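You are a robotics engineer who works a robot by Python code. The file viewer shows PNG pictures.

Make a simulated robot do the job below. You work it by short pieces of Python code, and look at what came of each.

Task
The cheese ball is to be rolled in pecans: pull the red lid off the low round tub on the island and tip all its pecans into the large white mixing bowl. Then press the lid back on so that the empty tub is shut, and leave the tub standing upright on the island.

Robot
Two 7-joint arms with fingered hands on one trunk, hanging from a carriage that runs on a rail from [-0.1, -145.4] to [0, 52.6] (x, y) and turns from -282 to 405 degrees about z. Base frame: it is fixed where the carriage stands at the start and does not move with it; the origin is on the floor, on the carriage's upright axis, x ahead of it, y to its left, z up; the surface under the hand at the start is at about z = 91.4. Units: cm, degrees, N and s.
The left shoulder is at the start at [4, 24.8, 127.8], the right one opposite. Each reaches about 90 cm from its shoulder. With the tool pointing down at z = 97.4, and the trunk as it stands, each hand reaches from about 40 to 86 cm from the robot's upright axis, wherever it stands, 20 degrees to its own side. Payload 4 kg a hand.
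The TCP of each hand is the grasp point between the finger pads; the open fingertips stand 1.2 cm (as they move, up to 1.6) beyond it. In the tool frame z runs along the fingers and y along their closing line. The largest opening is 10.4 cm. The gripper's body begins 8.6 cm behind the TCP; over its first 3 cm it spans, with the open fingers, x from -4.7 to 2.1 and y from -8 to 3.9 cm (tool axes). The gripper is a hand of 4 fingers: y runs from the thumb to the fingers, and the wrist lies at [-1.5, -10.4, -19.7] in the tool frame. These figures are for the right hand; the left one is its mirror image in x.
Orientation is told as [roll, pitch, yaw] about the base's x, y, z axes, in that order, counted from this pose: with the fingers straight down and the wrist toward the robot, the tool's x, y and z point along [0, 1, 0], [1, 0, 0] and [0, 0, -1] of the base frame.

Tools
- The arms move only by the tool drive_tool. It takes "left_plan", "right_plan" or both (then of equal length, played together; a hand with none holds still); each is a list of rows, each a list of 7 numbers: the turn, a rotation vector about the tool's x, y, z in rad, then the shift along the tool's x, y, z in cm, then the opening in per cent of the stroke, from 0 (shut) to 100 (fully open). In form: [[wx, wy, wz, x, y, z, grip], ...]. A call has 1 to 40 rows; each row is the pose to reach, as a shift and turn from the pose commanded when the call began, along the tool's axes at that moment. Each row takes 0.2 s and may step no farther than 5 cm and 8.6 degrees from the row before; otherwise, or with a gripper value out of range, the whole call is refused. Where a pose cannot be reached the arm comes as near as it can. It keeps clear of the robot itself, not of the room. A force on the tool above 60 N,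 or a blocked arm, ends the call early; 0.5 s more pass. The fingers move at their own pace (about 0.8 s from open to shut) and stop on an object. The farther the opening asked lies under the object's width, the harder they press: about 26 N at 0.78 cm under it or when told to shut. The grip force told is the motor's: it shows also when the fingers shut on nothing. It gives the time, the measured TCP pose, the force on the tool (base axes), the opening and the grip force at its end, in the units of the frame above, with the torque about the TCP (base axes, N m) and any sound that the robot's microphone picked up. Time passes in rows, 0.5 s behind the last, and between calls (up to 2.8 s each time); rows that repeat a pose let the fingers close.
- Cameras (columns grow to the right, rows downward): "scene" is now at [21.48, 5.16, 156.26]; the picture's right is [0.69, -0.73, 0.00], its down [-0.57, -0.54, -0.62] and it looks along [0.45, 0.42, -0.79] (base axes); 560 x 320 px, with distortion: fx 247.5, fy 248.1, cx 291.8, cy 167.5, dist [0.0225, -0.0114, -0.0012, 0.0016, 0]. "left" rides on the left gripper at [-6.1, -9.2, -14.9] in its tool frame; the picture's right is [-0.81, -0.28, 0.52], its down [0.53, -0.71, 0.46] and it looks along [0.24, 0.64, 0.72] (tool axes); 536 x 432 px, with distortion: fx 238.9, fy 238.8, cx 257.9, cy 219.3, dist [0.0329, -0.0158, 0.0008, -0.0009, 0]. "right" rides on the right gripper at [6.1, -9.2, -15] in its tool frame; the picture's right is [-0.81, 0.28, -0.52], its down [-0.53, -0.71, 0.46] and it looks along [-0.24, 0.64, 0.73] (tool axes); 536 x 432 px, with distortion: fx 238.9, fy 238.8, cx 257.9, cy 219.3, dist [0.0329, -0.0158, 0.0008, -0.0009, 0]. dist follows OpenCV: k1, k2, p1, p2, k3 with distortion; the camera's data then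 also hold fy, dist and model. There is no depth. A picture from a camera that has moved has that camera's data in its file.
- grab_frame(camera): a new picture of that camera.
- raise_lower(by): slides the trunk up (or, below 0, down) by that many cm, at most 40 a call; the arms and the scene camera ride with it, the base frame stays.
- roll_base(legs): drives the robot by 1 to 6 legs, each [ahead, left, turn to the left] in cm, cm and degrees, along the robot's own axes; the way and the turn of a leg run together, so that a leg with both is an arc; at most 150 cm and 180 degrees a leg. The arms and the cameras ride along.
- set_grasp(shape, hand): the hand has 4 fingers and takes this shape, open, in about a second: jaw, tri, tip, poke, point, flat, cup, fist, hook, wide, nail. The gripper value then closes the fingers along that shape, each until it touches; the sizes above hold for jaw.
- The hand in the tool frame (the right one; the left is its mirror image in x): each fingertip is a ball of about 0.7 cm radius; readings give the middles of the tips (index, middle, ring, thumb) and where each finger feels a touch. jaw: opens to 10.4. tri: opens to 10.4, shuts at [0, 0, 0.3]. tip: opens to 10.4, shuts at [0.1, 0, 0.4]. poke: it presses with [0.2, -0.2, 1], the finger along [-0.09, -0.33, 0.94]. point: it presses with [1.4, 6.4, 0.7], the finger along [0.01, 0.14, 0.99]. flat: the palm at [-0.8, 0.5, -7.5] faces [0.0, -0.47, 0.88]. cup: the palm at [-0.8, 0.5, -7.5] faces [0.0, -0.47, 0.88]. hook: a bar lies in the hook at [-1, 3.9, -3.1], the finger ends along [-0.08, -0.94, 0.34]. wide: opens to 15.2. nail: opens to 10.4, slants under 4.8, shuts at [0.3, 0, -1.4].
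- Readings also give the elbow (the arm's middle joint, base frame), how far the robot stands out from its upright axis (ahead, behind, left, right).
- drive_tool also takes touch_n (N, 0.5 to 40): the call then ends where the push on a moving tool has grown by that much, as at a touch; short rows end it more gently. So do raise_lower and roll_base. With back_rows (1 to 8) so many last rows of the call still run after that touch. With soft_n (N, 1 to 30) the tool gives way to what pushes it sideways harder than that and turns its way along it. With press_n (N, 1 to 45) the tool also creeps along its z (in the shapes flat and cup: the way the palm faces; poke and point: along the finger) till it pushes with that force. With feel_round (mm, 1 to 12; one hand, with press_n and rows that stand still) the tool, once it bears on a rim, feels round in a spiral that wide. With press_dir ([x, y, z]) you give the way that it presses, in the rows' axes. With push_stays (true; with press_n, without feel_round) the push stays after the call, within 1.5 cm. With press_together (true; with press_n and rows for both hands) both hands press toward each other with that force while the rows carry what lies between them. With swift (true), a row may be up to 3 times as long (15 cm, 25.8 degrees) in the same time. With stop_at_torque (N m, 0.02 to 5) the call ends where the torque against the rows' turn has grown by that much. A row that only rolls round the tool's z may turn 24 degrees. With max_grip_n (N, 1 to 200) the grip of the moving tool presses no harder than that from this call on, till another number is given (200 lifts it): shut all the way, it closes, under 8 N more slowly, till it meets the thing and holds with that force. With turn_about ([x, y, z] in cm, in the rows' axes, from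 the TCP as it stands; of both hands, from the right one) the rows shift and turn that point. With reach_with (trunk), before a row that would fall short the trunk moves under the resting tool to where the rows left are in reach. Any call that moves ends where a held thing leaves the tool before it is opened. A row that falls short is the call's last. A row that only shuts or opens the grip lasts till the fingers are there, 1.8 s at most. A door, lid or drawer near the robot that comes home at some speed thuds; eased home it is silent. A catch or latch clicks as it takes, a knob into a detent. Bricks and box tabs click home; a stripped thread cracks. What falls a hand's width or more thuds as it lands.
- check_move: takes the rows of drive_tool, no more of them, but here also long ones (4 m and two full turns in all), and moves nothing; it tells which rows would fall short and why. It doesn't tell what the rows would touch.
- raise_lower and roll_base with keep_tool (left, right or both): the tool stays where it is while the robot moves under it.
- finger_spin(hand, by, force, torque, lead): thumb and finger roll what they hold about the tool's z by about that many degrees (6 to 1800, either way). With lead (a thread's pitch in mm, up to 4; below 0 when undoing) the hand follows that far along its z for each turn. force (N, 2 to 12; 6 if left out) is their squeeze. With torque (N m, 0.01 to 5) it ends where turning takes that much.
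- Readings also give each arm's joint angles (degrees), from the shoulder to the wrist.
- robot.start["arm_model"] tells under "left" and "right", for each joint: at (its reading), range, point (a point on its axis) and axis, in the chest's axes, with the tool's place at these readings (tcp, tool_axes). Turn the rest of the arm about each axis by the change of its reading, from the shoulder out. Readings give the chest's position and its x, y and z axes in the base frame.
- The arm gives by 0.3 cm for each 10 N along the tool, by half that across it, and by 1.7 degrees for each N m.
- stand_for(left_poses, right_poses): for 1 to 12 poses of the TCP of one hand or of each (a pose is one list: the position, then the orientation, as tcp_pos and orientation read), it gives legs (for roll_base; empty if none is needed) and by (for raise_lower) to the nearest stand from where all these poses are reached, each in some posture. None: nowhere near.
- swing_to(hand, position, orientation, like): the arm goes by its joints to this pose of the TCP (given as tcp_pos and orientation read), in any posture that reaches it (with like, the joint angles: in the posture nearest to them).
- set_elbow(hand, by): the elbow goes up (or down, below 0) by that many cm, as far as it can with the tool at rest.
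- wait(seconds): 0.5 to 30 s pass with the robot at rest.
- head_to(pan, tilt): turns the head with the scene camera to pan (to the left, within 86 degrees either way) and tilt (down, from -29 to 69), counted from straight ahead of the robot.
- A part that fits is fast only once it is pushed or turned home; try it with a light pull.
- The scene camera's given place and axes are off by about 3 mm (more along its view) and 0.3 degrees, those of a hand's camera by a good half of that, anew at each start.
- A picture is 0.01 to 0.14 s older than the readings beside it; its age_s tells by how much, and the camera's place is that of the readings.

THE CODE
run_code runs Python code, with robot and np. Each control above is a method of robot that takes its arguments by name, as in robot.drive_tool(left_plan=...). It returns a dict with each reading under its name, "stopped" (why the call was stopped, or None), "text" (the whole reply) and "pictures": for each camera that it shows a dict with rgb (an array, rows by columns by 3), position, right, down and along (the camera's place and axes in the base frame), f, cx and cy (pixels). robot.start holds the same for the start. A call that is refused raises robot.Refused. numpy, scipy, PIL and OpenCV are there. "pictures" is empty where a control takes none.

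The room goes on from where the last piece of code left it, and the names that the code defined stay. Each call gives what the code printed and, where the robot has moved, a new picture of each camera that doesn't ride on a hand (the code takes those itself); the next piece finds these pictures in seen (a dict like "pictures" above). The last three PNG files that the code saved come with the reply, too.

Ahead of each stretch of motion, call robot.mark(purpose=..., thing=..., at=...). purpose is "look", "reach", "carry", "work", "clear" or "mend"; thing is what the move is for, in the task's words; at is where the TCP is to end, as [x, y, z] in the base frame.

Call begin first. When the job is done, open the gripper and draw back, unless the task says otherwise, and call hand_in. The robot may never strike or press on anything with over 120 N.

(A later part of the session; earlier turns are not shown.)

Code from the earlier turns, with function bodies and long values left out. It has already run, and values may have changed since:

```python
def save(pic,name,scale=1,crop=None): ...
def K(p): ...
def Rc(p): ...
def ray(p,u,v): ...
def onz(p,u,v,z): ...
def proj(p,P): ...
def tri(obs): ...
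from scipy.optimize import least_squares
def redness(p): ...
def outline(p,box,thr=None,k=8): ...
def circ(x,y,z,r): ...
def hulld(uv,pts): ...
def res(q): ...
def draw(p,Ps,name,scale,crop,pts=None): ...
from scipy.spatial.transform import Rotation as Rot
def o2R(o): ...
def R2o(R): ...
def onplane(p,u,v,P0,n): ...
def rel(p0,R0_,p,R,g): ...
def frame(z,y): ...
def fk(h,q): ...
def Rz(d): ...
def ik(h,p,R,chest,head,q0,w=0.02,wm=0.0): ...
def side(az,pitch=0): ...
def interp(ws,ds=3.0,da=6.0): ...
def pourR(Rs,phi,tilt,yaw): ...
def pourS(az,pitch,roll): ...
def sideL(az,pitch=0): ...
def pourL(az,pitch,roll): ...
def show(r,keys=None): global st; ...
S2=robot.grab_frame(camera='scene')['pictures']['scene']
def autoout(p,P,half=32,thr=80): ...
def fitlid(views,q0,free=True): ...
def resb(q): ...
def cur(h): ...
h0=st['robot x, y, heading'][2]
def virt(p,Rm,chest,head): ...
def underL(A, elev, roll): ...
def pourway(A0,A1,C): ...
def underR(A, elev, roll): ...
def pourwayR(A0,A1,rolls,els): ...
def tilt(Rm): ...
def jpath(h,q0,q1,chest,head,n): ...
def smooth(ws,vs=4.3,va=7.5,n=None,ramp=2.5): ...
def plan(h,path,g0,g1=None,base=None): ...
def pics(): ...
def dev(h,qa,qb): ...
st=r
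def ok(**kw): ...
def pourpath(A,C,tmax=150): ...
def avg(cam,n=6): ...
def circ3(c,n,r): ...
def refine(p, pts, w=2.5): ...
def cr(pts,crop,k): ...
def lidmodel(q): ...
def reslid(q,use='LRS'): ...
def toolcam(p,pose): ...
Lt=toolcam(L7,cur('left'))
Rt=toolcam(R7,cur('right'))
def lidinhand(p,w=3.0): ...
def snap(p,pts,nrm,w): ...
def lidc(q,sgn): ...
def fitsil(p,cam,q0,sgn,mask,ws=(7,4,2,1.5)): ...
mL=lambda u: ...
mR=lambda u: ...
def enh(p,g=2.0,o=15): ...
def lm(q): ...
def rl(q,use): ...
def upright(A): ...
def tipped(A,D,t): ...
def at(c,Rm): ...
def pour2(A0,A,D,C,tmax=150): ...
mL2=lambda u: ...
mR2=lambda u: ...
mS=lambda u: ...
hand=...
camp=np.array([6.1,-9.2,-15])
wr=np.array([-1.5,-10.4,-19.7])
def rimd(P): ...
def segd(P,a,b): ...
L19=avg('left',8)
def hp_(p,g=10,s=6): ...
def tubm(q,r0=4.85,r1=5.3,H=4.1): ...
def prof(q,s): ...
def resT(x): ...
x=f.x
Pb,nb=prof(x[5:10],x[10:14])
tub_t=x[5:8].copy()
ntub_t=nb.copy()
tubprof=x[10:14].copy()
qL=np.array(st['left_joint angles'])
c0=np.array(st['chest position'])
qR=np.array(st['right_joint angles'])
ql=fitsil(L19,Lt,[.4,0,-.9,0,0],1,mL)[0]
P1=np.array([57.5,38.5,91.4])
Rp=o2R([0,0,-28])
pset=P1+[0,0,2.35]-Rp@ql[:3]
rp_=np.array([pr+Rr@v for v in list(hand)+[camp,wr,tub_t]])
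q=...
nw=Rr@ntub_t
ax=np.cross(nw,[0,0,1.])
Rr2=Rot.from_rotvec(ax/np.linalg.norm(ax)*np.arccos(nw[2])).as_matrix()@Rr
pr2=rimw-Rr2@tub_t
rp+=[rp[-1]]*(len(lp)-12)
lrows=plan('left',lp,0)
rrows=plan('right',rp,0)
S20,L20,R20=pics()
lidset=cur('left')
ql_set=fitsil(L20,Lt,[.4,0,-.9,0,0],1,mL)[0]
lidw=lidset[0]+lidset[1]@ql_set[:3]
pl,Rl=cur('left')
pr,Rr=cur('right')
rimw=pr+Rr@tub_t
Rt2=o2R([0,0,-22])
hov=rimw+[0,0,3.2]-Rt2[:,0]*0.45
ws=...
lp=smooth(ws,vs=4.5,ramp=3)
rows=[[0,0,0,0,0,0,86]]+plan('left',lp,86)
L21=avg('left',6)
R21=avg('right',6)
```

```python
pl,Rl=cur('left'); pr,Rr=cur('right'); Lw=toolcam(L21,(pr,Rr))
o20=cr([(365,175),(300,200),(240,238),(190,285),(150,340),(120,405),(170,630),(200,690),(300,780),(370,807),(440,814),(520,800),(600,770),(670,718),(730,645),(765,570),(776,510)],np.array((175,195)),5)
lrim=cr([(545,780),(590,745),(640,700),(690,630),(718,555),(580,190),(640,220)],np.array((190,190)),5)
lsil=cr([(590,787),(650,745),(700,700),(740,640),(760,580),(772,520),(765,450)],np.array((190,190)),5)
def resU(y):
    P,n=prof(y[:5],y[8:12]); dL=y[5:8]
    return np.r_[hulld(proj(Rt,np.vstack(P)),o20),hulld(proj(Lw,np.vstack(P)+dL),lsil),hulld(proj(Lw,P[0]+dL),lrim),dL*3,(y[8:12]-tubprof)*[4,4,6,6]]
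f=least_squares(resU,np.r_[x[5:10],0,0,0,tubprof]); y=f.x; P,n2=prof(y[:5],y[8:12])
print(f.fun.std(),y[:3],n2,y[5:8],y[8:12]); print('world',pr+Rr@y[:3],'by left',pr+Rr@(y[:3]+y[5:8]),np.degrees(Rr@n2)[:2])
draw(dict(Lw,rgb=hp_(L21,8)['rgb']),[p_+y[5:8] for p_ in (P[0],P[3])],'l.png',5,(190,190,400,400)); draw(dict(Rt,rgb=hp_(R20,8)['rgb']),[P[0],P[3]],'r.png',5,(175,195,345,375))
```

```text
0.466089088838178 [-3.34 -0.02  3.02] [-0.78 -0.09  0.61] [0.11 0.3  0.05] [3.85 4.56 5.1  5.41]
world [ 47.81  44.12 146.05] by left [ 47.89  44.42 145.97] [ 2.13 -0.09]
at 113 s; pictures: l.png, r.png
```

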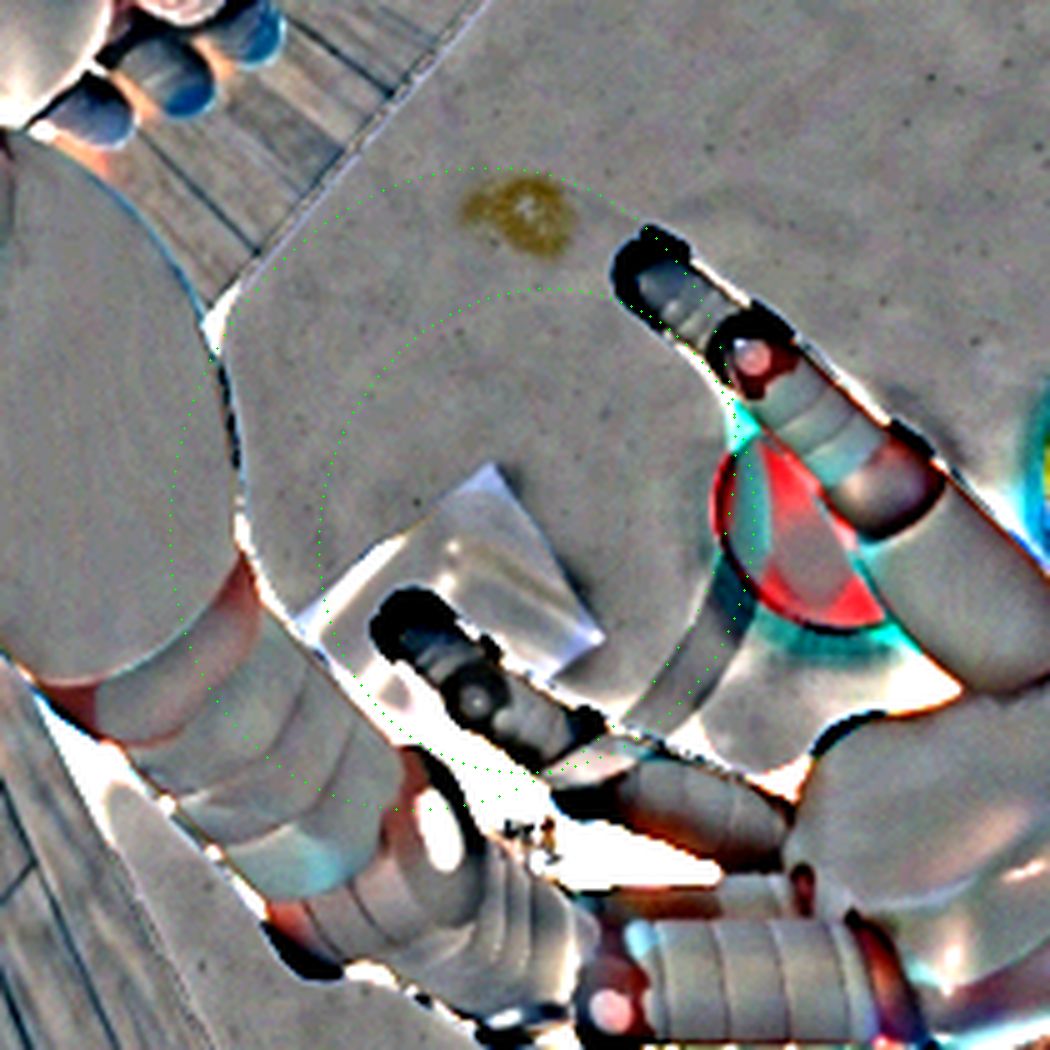

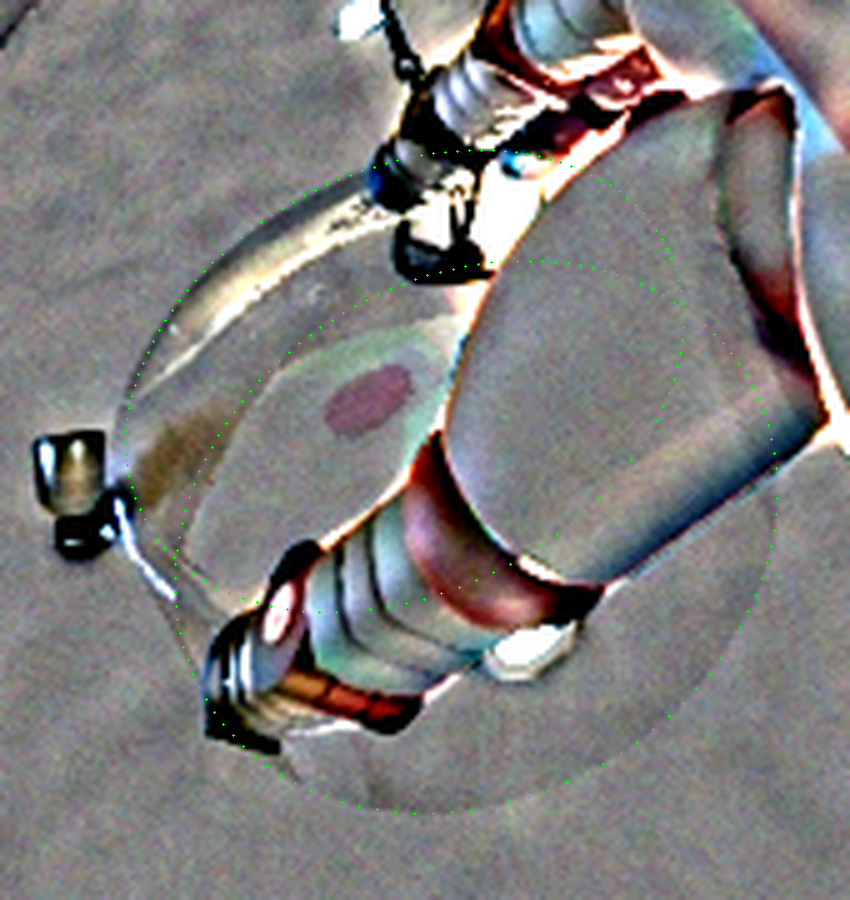

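```python
Rg3=frame([-0.015,0,-1],Rt2[:,1]); pg3=np.array([47.87,44.33,146.0])-Rg3@np.array([0.45,0.05,-1.0])
lp=smooth([(pl,Rl),(pg3+[0,0,2],Rg3),(pg3,Rg3)],vs=1.3,va=2)
rows=plan('left',lp,86,80); rows+=[rows[-1][:6]+[73],rows[-1][:6]+[0],rows[-1][:6]+[0],rows[-1][:6]+[0]]
if ok(left_plan=rows):
    robot.mark(purpose='reach',thing='empty tub',at=pg3.tolist())
    show(robot.drive_tool(left_plan=rows,max_grip_n=10))
L22=avg('left',4);R22=avg('right',4)
save(hp_(L22,6),'l.png',5,(175,175,385,385)); save(hp_(R22,6),'r.png',5,(175,195,345,375))
```

```text
stopped: None
time_s: 116.9
left_tcp_pos: [47.68, 43.92, 145.48]
left_orientation: [-0.5, 0.6, -21.8]
left_wrist_force: [1.5, -0.6, 1.5]
left_mean force: [0.36, -0.05, 0.94]
left_wrist_torque: [0.02, 0.01, 0.01]
left_width: 10.28
left_gripper_force: 10.1
left_fingertips: [[-0.62, 5.77, 0.26], [1.09, 5.75, 0.27], [2.82, 5.3, 0.01], [-0.04, -5.99, 0.27]]
left_touch: [[-0.59, 5.19, -0.11], [1.05, 5.26, 0.34], [2.59, 4.76, 0.07], [-0.1, -5.31, -0.23]]
left_joint angles: [69.5, 32.1, -52.8, 120.7, 56.2, -98.6, 49.1]
left_elbow: [31.36, 79.33, 147.06]
right_tcp_pos: [47.41, 43.86, 141.65]
right_orientation: [-125.9, 4.8, 95.7]
right_wrist_force: [-0.8, 0.8, -2.6]
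right_mean force: [-0.36, 0.29, -1.24]
right_wrist_torque: [0.0, -0.02, 0.0]
right_width: 9.25
right_gripper_force: 26.4
right_fingertips: [[0.72, 3.58, 0.73], [-1.32, 5.68, 0.45], [-2.88, 5.28, 0.02], [0.29, -4.84, 0.35]]
right_touch: [[0.33, 3.98, 1.35], [-1.08, 5.18, 0.39], [-2.79, 4.93, 0.2], [0.15, -4.51, 0.23]]
right_joint angles: [22.3, 31.6, -62.2, 118.1, -101.5, -23.0, 13.8]
right_elbow: [16.76, -0.92, 129.26]
left joints allow a turn about the tool's z of: [210.0, -150.0]
robot x, y, heading: [0.2, 38.72, 0.4]
chest position: [0.11, 38.49, 155.78]
head pan, tilt: [15.1, 59.9]
at 117 s; pictures: scene, l.png, r.png
```

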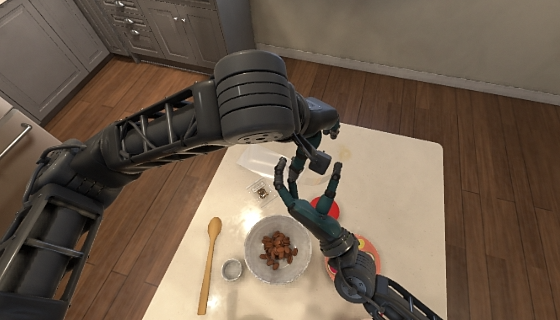

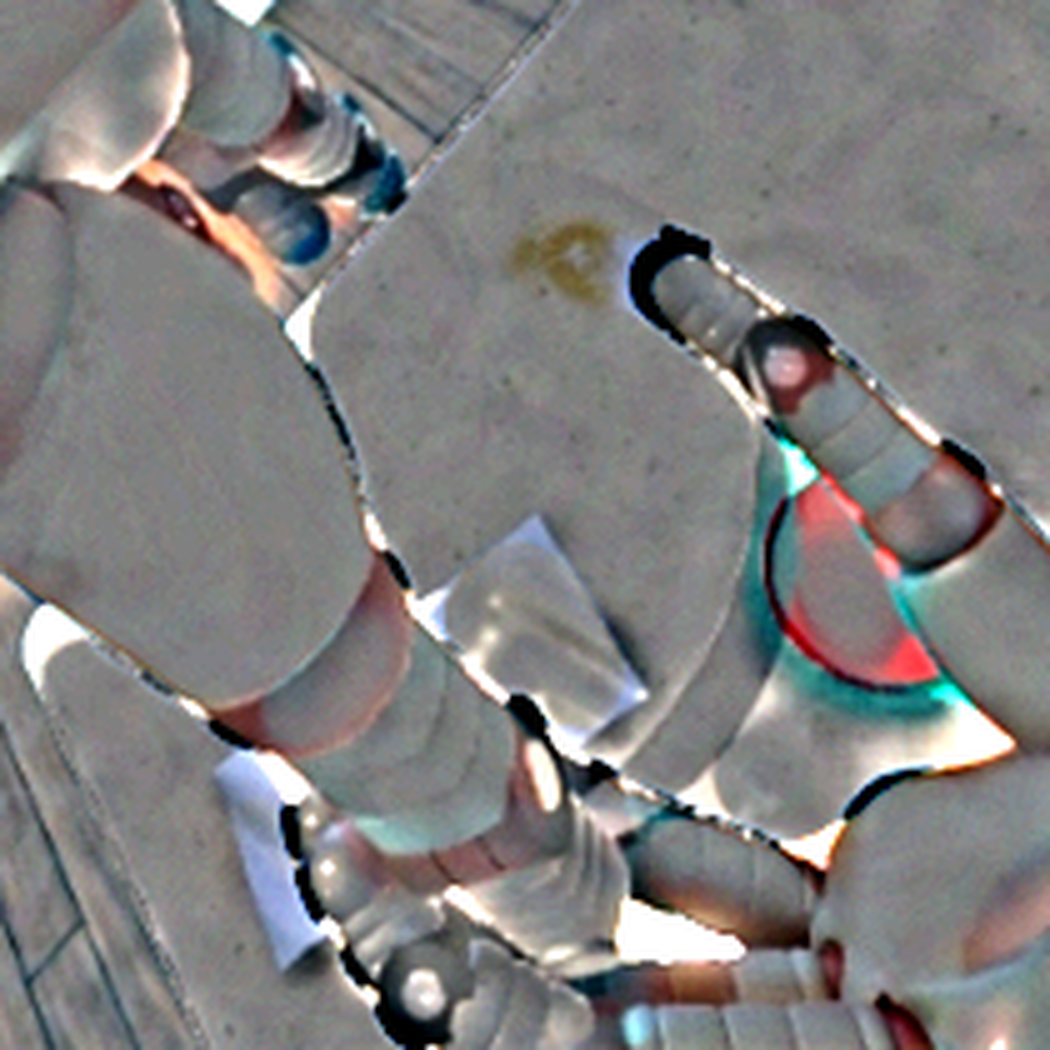

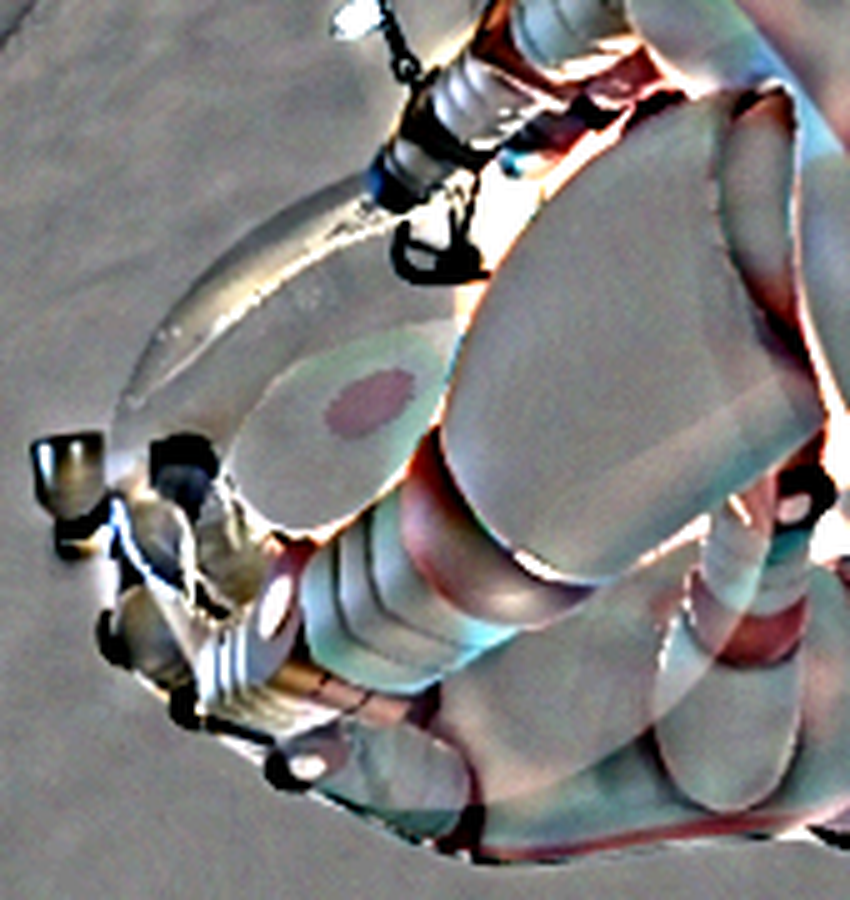

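```python
pts=cr([(622,772),(660,730),(690,688),(715,640),(735,590),(748,530),(756,470)],np.array((175,175)),5)
for (u,v) in pts:
    o,d=ray(Lt,u,v)
    ts=np.linspace(8,25,2000); Pq=o+np.outer(ts,d); rr=np.linalg.norm(Pq[:,:2]-[0.45,-0.08],axis=1); i=np.argmax(rr<5.36); print(Pq[i] if (rr<5.36).any() else ('miss',rr.min()))
pl,Rl=cur('left'); pr,Rr=cur('right'); print('rim by right camera, in left tool',Rl.T@(pr+Rr@y[:3]-pl))
```

```text
[-1.   -5.24  0.13]
[-1.65 -5.01  0.12]
[-2.2  -4.74  0.13]
[-2.74 -4.38  0.1 ]
[-3.24 -3.97  0.09]
[-3.74 -3.42  0.  ]
[-4.18 -2.78  0.04]
rim by right camera, in left tool [ 0.38  0.03 -0.64]
at 117 s; pictures: none, as the robot has not moved
```

```python
robot.mark(purpose='reach',thing='empty tub',at=(pl-[0,0,0.75]).tolist())
rows=[[0,0,0,0,0,0,77],[0,0,0,0,0,0.4,77],[0,0,0,0,0,0.75,77],[0,0,0,0,0,0.75,0],[0,0,0,0,0,0.75,0],[0,0,0,0,0,0.75,0]]
if ok(left_plan=rows): show(robot.drive_tool(left_plan=rows))
L23=avg('left',4);R23=avg('right',4)
save(hp_(L23,6),'l.png',4,(175,175,385,385)); save(hp_(R23,6),'r.png',4,(175,195,345,375))
```

```text
stopped: None
time_s: 120.5
left_tcp_pos: [47.54, 43.76, 144.63]
left_orientation: [-0.5, 0.7, -21.7]
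left_wrist_force: [-1.4, -0.2, 3.5]
left_mean force: [-1.11, 0.53, 2.87]
left_wrist_torque: [0.02, 0.05, 0.06]
left_width: 10.61
left_gripper_force: 9.8
left_fingertips: [[-0.56, 6.04, 0.23], [1.12, 5.87, 0.38], [2.76, 5.49, 0.05], [0.01, -6.02, 0.1]]
left_touch: [[-0.71, 5.27, -0.87], [1.1, 5.42, 0.29], -, [-0.08, -5.17, -0.92]]
left_joint angles: [68.8, 32.3, -53.4, 121.0, 55.5, -98.1, 49.3]
left_elbow: [31.18, 78.88, 146.91]
right_tcp_pos: [47.36, 43.74, 141.56]
right_orientation: [-125.6, 4.9, 95.5]
right_wrist_force: [0.7, -0.7, -3.4]
right_mean force: [1.13, -0.13, -3.01]
right_wrist_torque: [0.02, 0.03, -0.02]
right_width: 9.3
right_gripper_force: 25.6
right_fingertips: [[0.68, 3.46, 0.65], [-1.25, 5.47, 0.43], [-2.88, 5.28, 0.02], [0.33, -4.98, 0.42]]
right_touch: [[0.32, 3.92, 1.23], [-1.09, 5.18, 0.41], [-2.73, 4.82, 0.14], [0.35, -4.57, 0.22]]
right_joint angles: [22.2, 31.6, -62.1, 118.0, -101.4, -23.0, 13.6]
right_elbow: [16.78, -0.98, 129.08]
left joints allow a turn about the tool's z of: [210.0, -150.0]
robot x, y, heading: [0.2, 38.72, 0.4]
chest position: [0.11, 38.49, 155.78]
head pan, tilt: [15.1, 59.9]
at 120 s; pictures: scene, l.png, r.png
```

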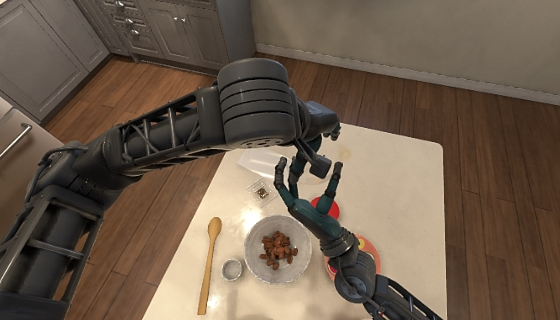

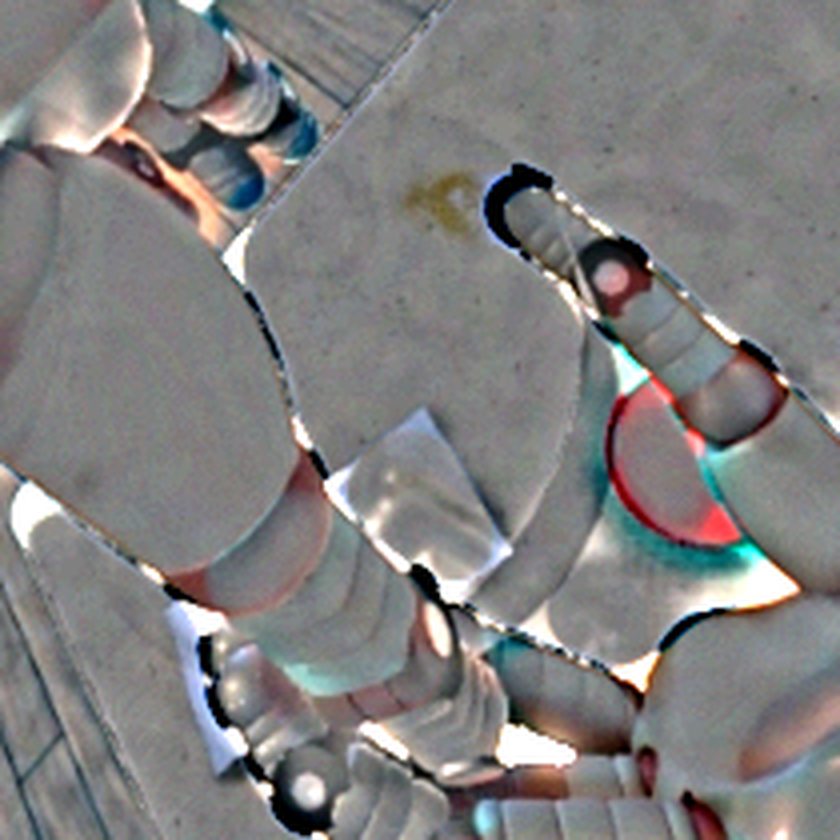

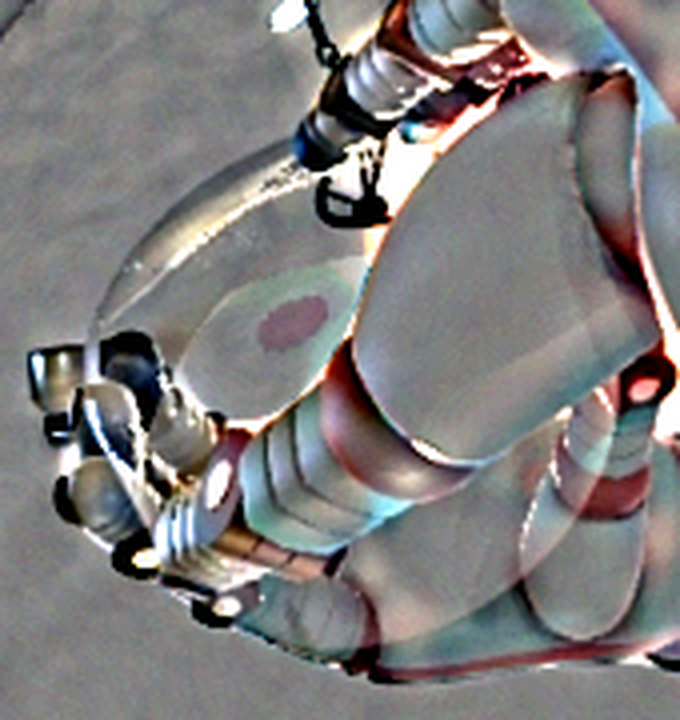

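```python
pr,Rr=cur('right')
robot.mark(purpose='clear',thing='tub, let go by the right hand',at=(pr-Rr[:,2]*4.5).tolist())
rows=[[0,0,0,0,0,0,88],[0,0,0,0.2,0,-0.6,92],[0,0,0,0.5,0,-1.8,92],[0,0,0,0.8,0,-3.3,92],[0,0,0,1.0,0,-4.5,92]]
if ok(right_plan=rows): show(robot.drive_tool(right_plan=rows))
L24=avg('left',6);R24=avg('right',6)
save(hp_(L24,8),'l.png',5,(175,175,385,385)); save(hp_(R24,8),'r.png',5,(160,195,345,375))
```

```text
stopped: None
time_s: 122.9
left_tcp_pos: [47.73, 43.83, 144.54]
left_orientation: [-0.4, 0.7, -21.8]
left_wrist_force: [0.0, 0.0, -0.5]
left_wrist_torque: [0.01, -0.01, -0.02]
left_width: 10.39
left_gripper_force: 9.9
left_fingertips: [[-0.59, 6.12, 0.19], [1.12, 5.87, 0.38], [2.76, 5.49, 0.05], [-0.04, -6.08, 0.09]]
left_touch: [[-0.57, 5.38, -0.68], [1.09, 5.36, 0.27], -, [-0.13, -5.2, -0.88]]
left_joint angles: [68.6, 32.4, -53.4, 121.0, 55.3, -97.9, 49.2]
left_elbow: [31.06, 78.84, 146.87]
right_tcp_pos: [44.49, 43.23, 138.04]
right_orientation: [-125.8, 4.7, 95.6]
right_wrist_force: [-0.6, 0.0, 0.2]
right_wrist_torque: [-0.02, 0.01, 0.03]
right_width: 14.16
right_gripper_force: 0.0
right_fingertips: [[0.63, 7.61, -0.87], [-1.1, 7.69, -0.73], [-2.78, 7.69, -1.17], [-0.05, -7.86, -0.85]]
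right_joint angles: [20.3, 34.5, -67.2, 118.0, -108.4, -29.1, 18.0]
right_elbow: [15.45, -2.34, 129.54]
right joints allow a turn about the tool's z of: [160.0, 0.0]
robot x, y, heading: [0.2, 38.72, 0.4]
chest position: [0.11, 38.49, 155.78]
head pan, tilt: [15.1, 59.9]
at 123 s; pictures: scene, l.png, r.png
```

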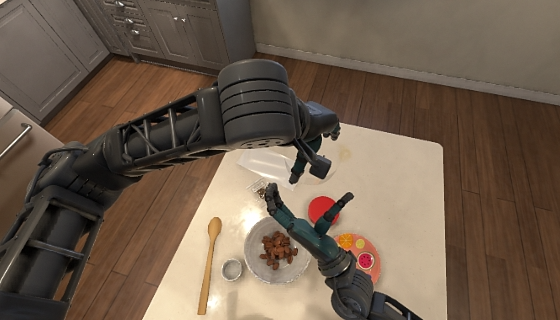

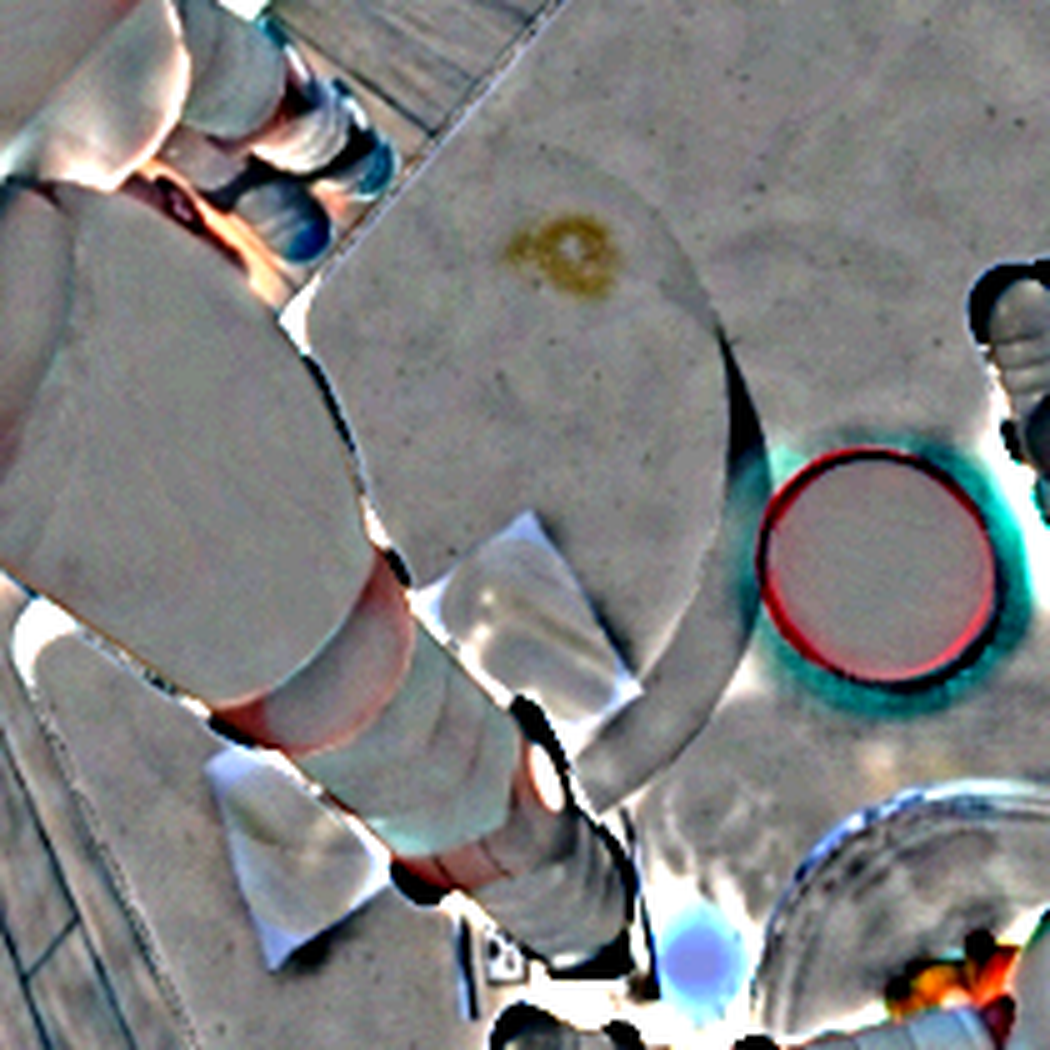

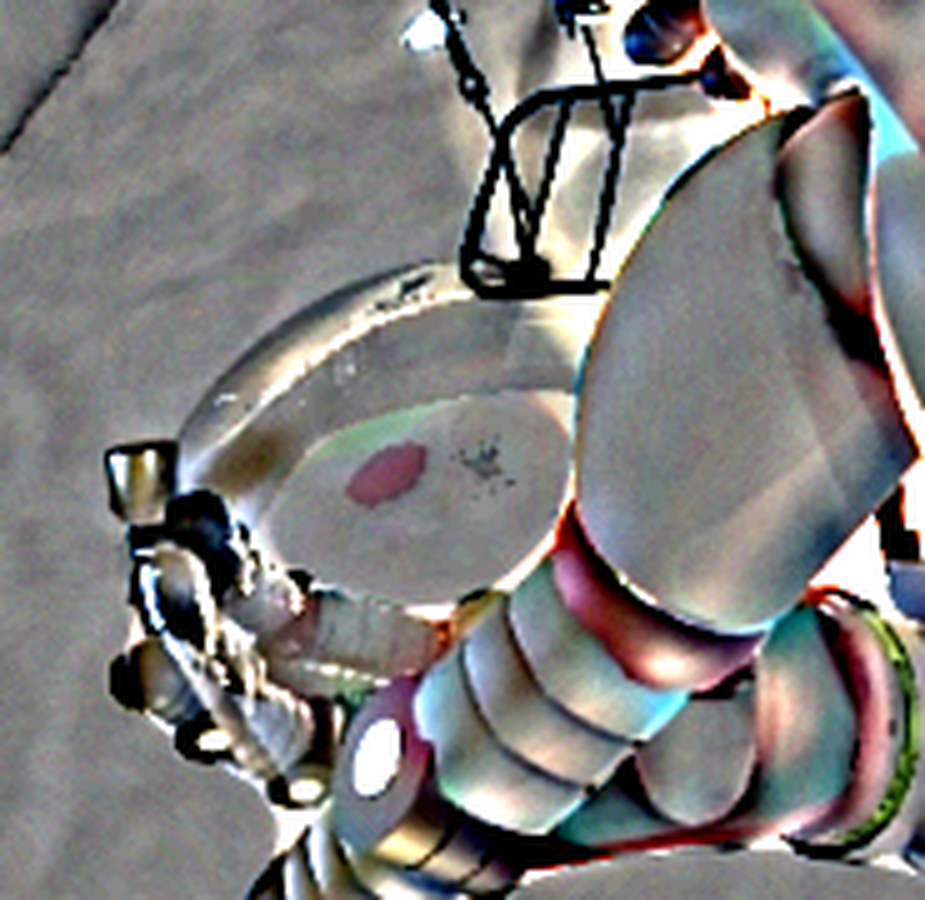

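```python
rim24=cr([(620,180),(680,245),(715,315),(728,400),(725,500),(700,590),(655,670),(590,740)],np.array((175,175)),5)
sil24=cr([(735,355),(758,420),(771,490),(765,590),(740,665),(700,735),(650,780),(605,810)],np.array((175,175)),5)
def profL(q,s):
    n=np.array([q[3],q[4],1.]);n/=np.linalg.norm(n); H,r0,r1,r2=s
    return [circ3(q[:3],n,r2),circ3(q[:3]+n*(H-1.0),n,r1),circ3(q[:3]+n*(H-0.3),n,(r0*0.4+r1*0.6)),circ3(q[:3]+n*H,n,r0)]
tp=np.array([3.9,4.6,5.1,5.37])
f=least_squares(lambda q:np.r_[hulld(proj(Lt,profL(q,tp)[0]),rim24),hulld(proj(Lt,np.vstack(profL(q,tp))),sil24),q[3:]*5],[.4,0,-.8,0,0]); qt=f.x; print('tub in left',qt[:3],np.degrees(qt[3:]),f.fun.std())
pl,Rl=cur('left'); pr,Rr=cur('right'); qR=np.array(st['right_joint angles'])
Rpl=o2R([0,0,-10]); home=np.array([74.35,63.3,91.45]); pput=home+[0,0,4.2]-Rpl@np.array([0.5,0,-0.8]); print(pput)
DROP=15.5; over=pput+[0,0,DROP+2.5]
lp=smooth([(pl,Rl),([56,46,145],o2R([0,0,-20])),([68,56,135],o2R([0,0,-14])),(over,Rpl)],vs=3.6,ramp=4)
Rpark=Rz(-35)@Rr
rp=smooth([(pr,Rr),([44,30,138],Rz(-10)@Rr),([50,10,149],Rpark)],n=13,ramp=3); rp+=[rp[-1]]*(len(lp)-13)
q,er,pts=ik('right',*rp[-1],c0,h0,qR,wm=0.05); print(len(lp),q.round(),pts[3].round(),pts[5].round())
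lrows=plan('left',lp,0); rrows=plan('right',rp,92)
if ok(left_plan=lrows,right_plan=rrows):
    robot.mark(purpose='carry',thing='empty tub, back to its place on the island',at=pput.tolist())
    show(robot.drive_tool(left_plan=lrows,right_plan=rrows))
```

```text
tub in left [ 0.52  0.06 -0.74] [ 2.87 -1.15] 0.43892486867571145
[74.26 62.81 94.85]
19 [ 23.  82. -54. 137. -73. -56.  13.] [  9. -18. 150.] [ 30.   8. 140.]
stopped: None
time_s: 127.1
left_tcp_pos: [74.23, 62.69, 112.9]
left_orientation: [-0.1, 0.2, -10.4]
left_wrist_force: [-0.6, -0.1, -0.5]
left_wrist_torque: [-0.03, 0.0, -0.03]
left_width: 10.49
left_gripper_force: 10.1
left_fingertips: [[-0.55, 5.98, 0.12], [1.12, 5.87, 0.38], [2.76, 5.49, 0.05], [-0.04, -6.08, 0.09]]
left_touch: [[-0.61, 5.33, -0.73], [1.04, 5.35, 0.41], -, [-0.21, -5.18, -0.77]]
left_joint angles: [56.3, 21.6, -55.9, 44.7, 49.7, -44.4, 7.9]
left_elbow: [30.98, 73.07, 139.5]
right_tcp_pos: [49.86, 10.07, 149.12]
right_orientation: [-125.8, 4.9, 60.6]
right_wrist_force: [-0.2, -0.5, 0.2]
right_wrist_torque: [-0.01, 0.01, -0.01]
right_width: 14.16
right_gripper_force: 0.1
right_fingertips: [[0.63, 7.61, -0.87], [-1.1, 7.69, -0.73], [-2.78, 7.69, -1.17], [-0.05, -7.86, -0.85]]
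right_joint angles: [9.6, 80.1, -40.2, 137.2, -73.0, -53.9, 11.4]
right_elbow: [8.22, -17.78, 148.74]
left joints allow a turn about the tool's z of: [20.0, -60.0]
right joints allow a turn about the tool's z of: [180.0, -30.0]
robot x, y, heading: [0.2, 38.72, 0.4]
chest position: [0.11, 38.49, 155.81]
head pan, tilt: [15.1, 59.9]
at 127 s; pictures: scene
```

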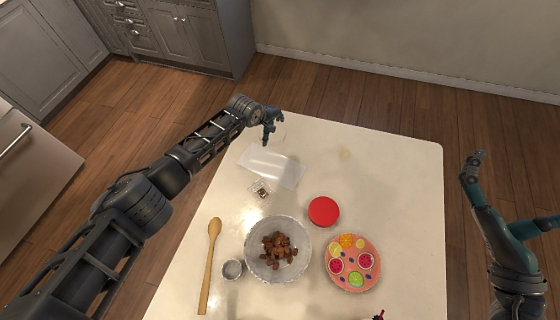

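```python
r=robot.raise_lower(by=-16.5); st=r; print(r['stopped'],r['left_tcp_pos'],r['left_touch'],r['left_wrist_force'],r['chest position'])
if r['stopped'] is None:
    rows=[[0,0,0,0,0,d,0] for d in (.4,.8,1.1,1.3,1.5,1.65,1.8,1.95,2.1,2.25)]
    if ok(left_plan=rows): show(robot.drive_tool(left_plan=rows,touch_n=4))
L25=avg('left',8); save(hp_(L25,8),'l.png',5,(175,175,385,385)); save(L25,'l2.png',5,(175,175,385,385))
```

```text
None [74.24, 62.69, 96.4] [[-0.51, 5.35, -0.74], [1.09, 5.32, 0.3], None, [-0.15, -5.38, -0.94]] [0.6, -0.6, -0.2] [0.01, 38.38, 139.41]
stopped: stopped in row 10 (left hand): the force on the tool changed by as much as was asked; the commanded pose now lies on the row's line, as far along as the tool got
time_s: 132.3
left_tcp_pos: [74.42, 62.69, 94.42]
left_orientation: [-0.1, 0.1, -10.3]
left_wrist_force: [0.7, 0.8, 1.6]
left_wrist_torque: [-0.05, -0.05, -0.01]
left_width: 10.52
left_gripper_force: 9.1
left_fingertips: [[-0.55, 5.98, 0.12], [1.05, 5.8, 0.45], [2.76, 5.49, 0.05], [-0.04, -6.08, 0.09]]
left_touch: [[-0.55, 5.32, -0.83], [1.17, 5.33, 0.27], -, [-0.09, -5.32, -0.96]]
left_joint angles: [56.5, 19.8, -57.8, 40.1, 51.7, -41.0, 6.2]
left_elbow: [30.69, 71.97, 123.51]
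right_tcp_pos: [50.04, 10.06, 132.55]
right_orientation: [-125.8, 4.9, 60.6]
right_wrist_force: [0.2, 0.5, -0.8]
right_wrist_torque: [0.0, 0.01, 0.03]
right_width: 14.16
right_gripper_force: 0.0
right_fingertips: [[0.63, 7.61, -0.87], [-1.1, 7.69, -0.73], [-2.78, 7.69, -1.17], [-0.05, -7.86, -0.85]]
right_joint angles: [11.0, 80.2, -42.0, 137.0, -73.3, -54.3, 11.7]
right_elbow: [8.29, -17.79, 132.24]
left joints allow a turn about the tool's z of: [10.0, -60.0]
robot x, y, heading: [0.2, 38.72, 0.4]
chest position: [0.03, 38.39, 139.4]
head pan, tilt: [15.1, 59.9]
stopped in row 10 (left hand): the force on the tool changed by as much as was asked; the commanded pose now lies on the row's line, as far along as the tool got
at 132 s; pictures: scene, l.png, l2.png
```

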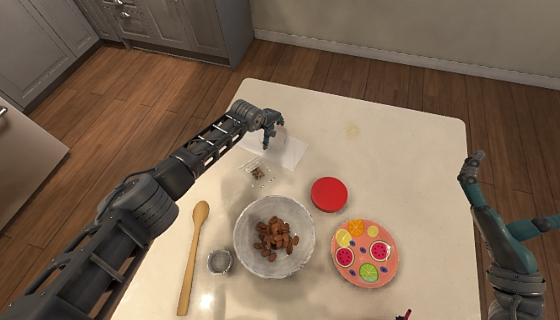

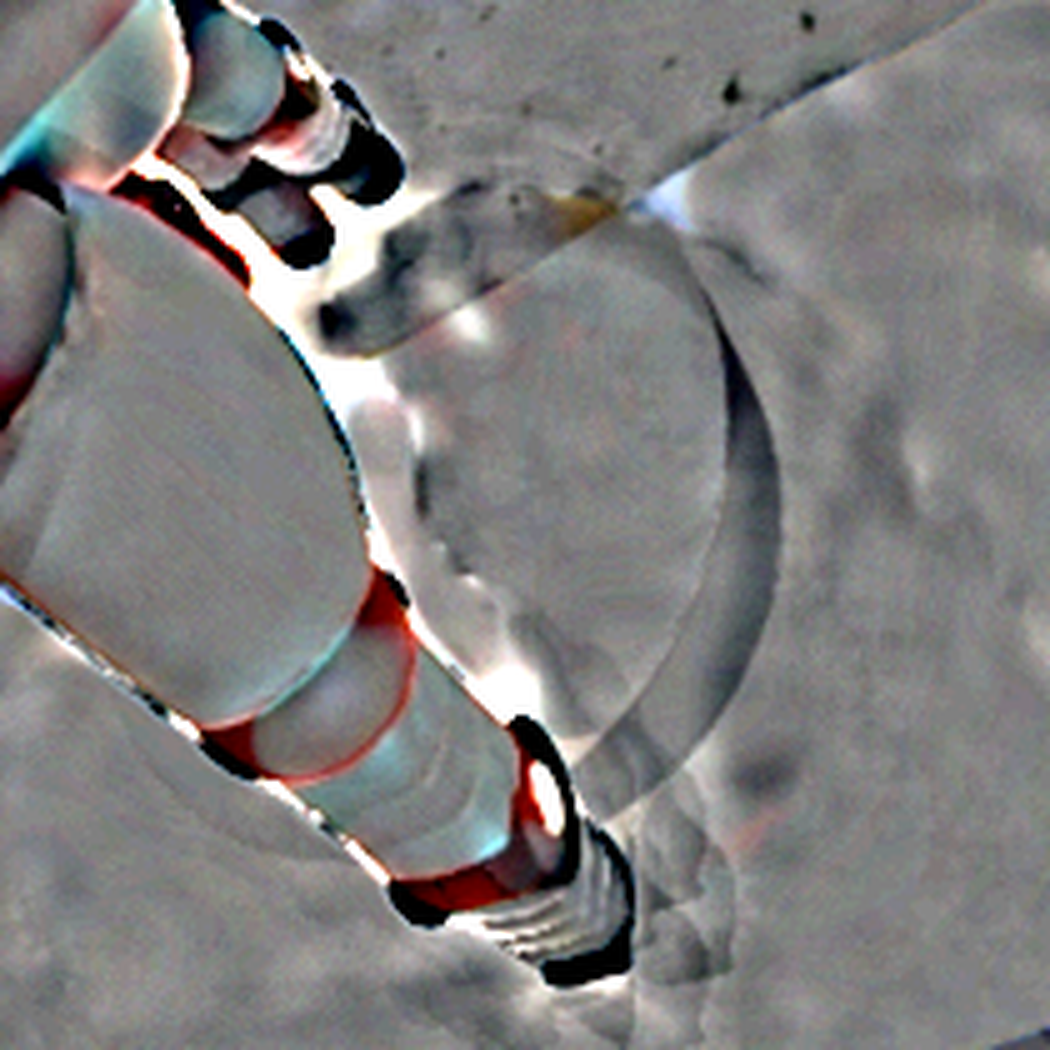

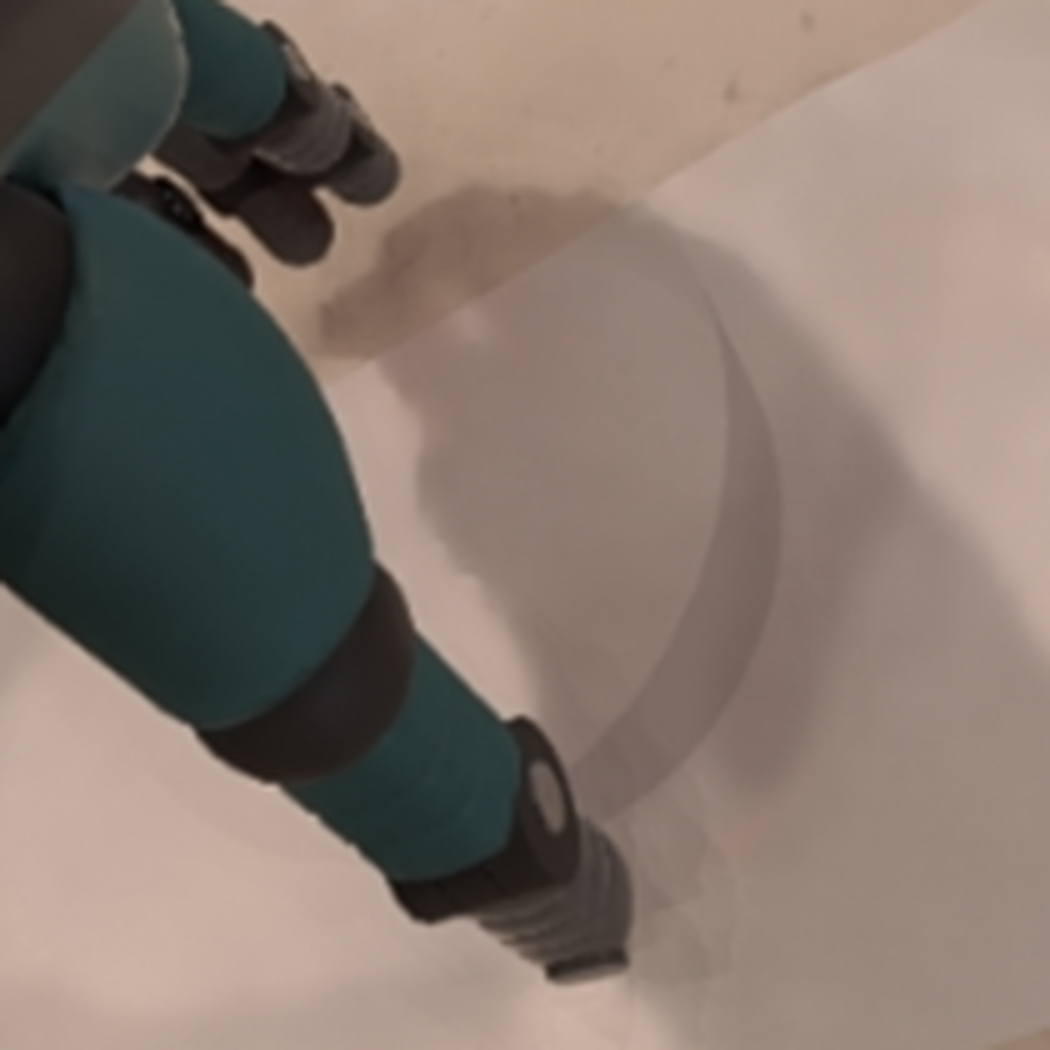

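```python
tubset=cur('left'); tubset_touch=st['left_touch']
robot.mark(purpose='clear',thing='empty tub',at=(tubset[0]+[0,0,3]).tolist())
rows=[[0,0,0,0,0,0,84],[0,0,0,0,0,-0.6,86],[0,0,0,0,0,-1.8,86],[0,0,0,0,0,-3.0,86]]
show(robot.drive_tool(left_plan=rows))
L26=avg('left',10); pose26=cur('left'); save(hp_(L26,10),'l.png',6,(200,190,380,390)); save(hp_(L25,10),'l2.png',6,(180,180,360,380))
```

```text
stopped: None
time_s: 134.3
left_tcp_pos: [74.31, 62.76, 97.51]
left_orientation: [0.0, 0.2, -10.3]
left_wrist_force: [0.6, -0.8, -0.1]
left_wrist_torque: [-0.02, 0.04, 0.01]
left_width: 13.06
left_gripper_force: 0.1
left_fingertips: [[-0.61, 7.23, -0.54], [1.14, 7.21, -0.38], [2.8, 7.29, -0.86], [-0.02, -7.29, -0.64]]
left_joint angles: [57.0, 22.9, -57.4, 46.9, 50.1, -45.3, 9.6]
left_elbow: [30.68, 73.7, 124.17]
right_tcp_pos: [50.03, 10.06, 132.55]
right_orientation: [-125.8, 4.9, 60.6]
right_wrist_force: [-0.2, 0.1, 0.5]
right_wrist_torque: [0.0, -0.03, 0.03]
right_width: 14.16
right_gripper_force: 0.0
right_fingertips: [[0.63, 7.61, -0.87], [-1.1, 7.69, -0.73], [-2.78, 7.69, -1.17], [-0.05, -7.86, -0.85]]
right_joint angles: [11.0, 80.2, -42.0, 137.0, -73.4, -54.3, 11.7]
right_elbow: [8.29, -17.79, 132.24]
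left joints allow a turn about the tool's z of: [30.0, -60.0]
robot x, y, heading: [0.2, 38.72, 0.4]
chest position: [0.03, 38.39, 139.4]
head pan, tilt: [15.1, 59.9]
at 134 s; pictures: scene, l.png, l2.png
```

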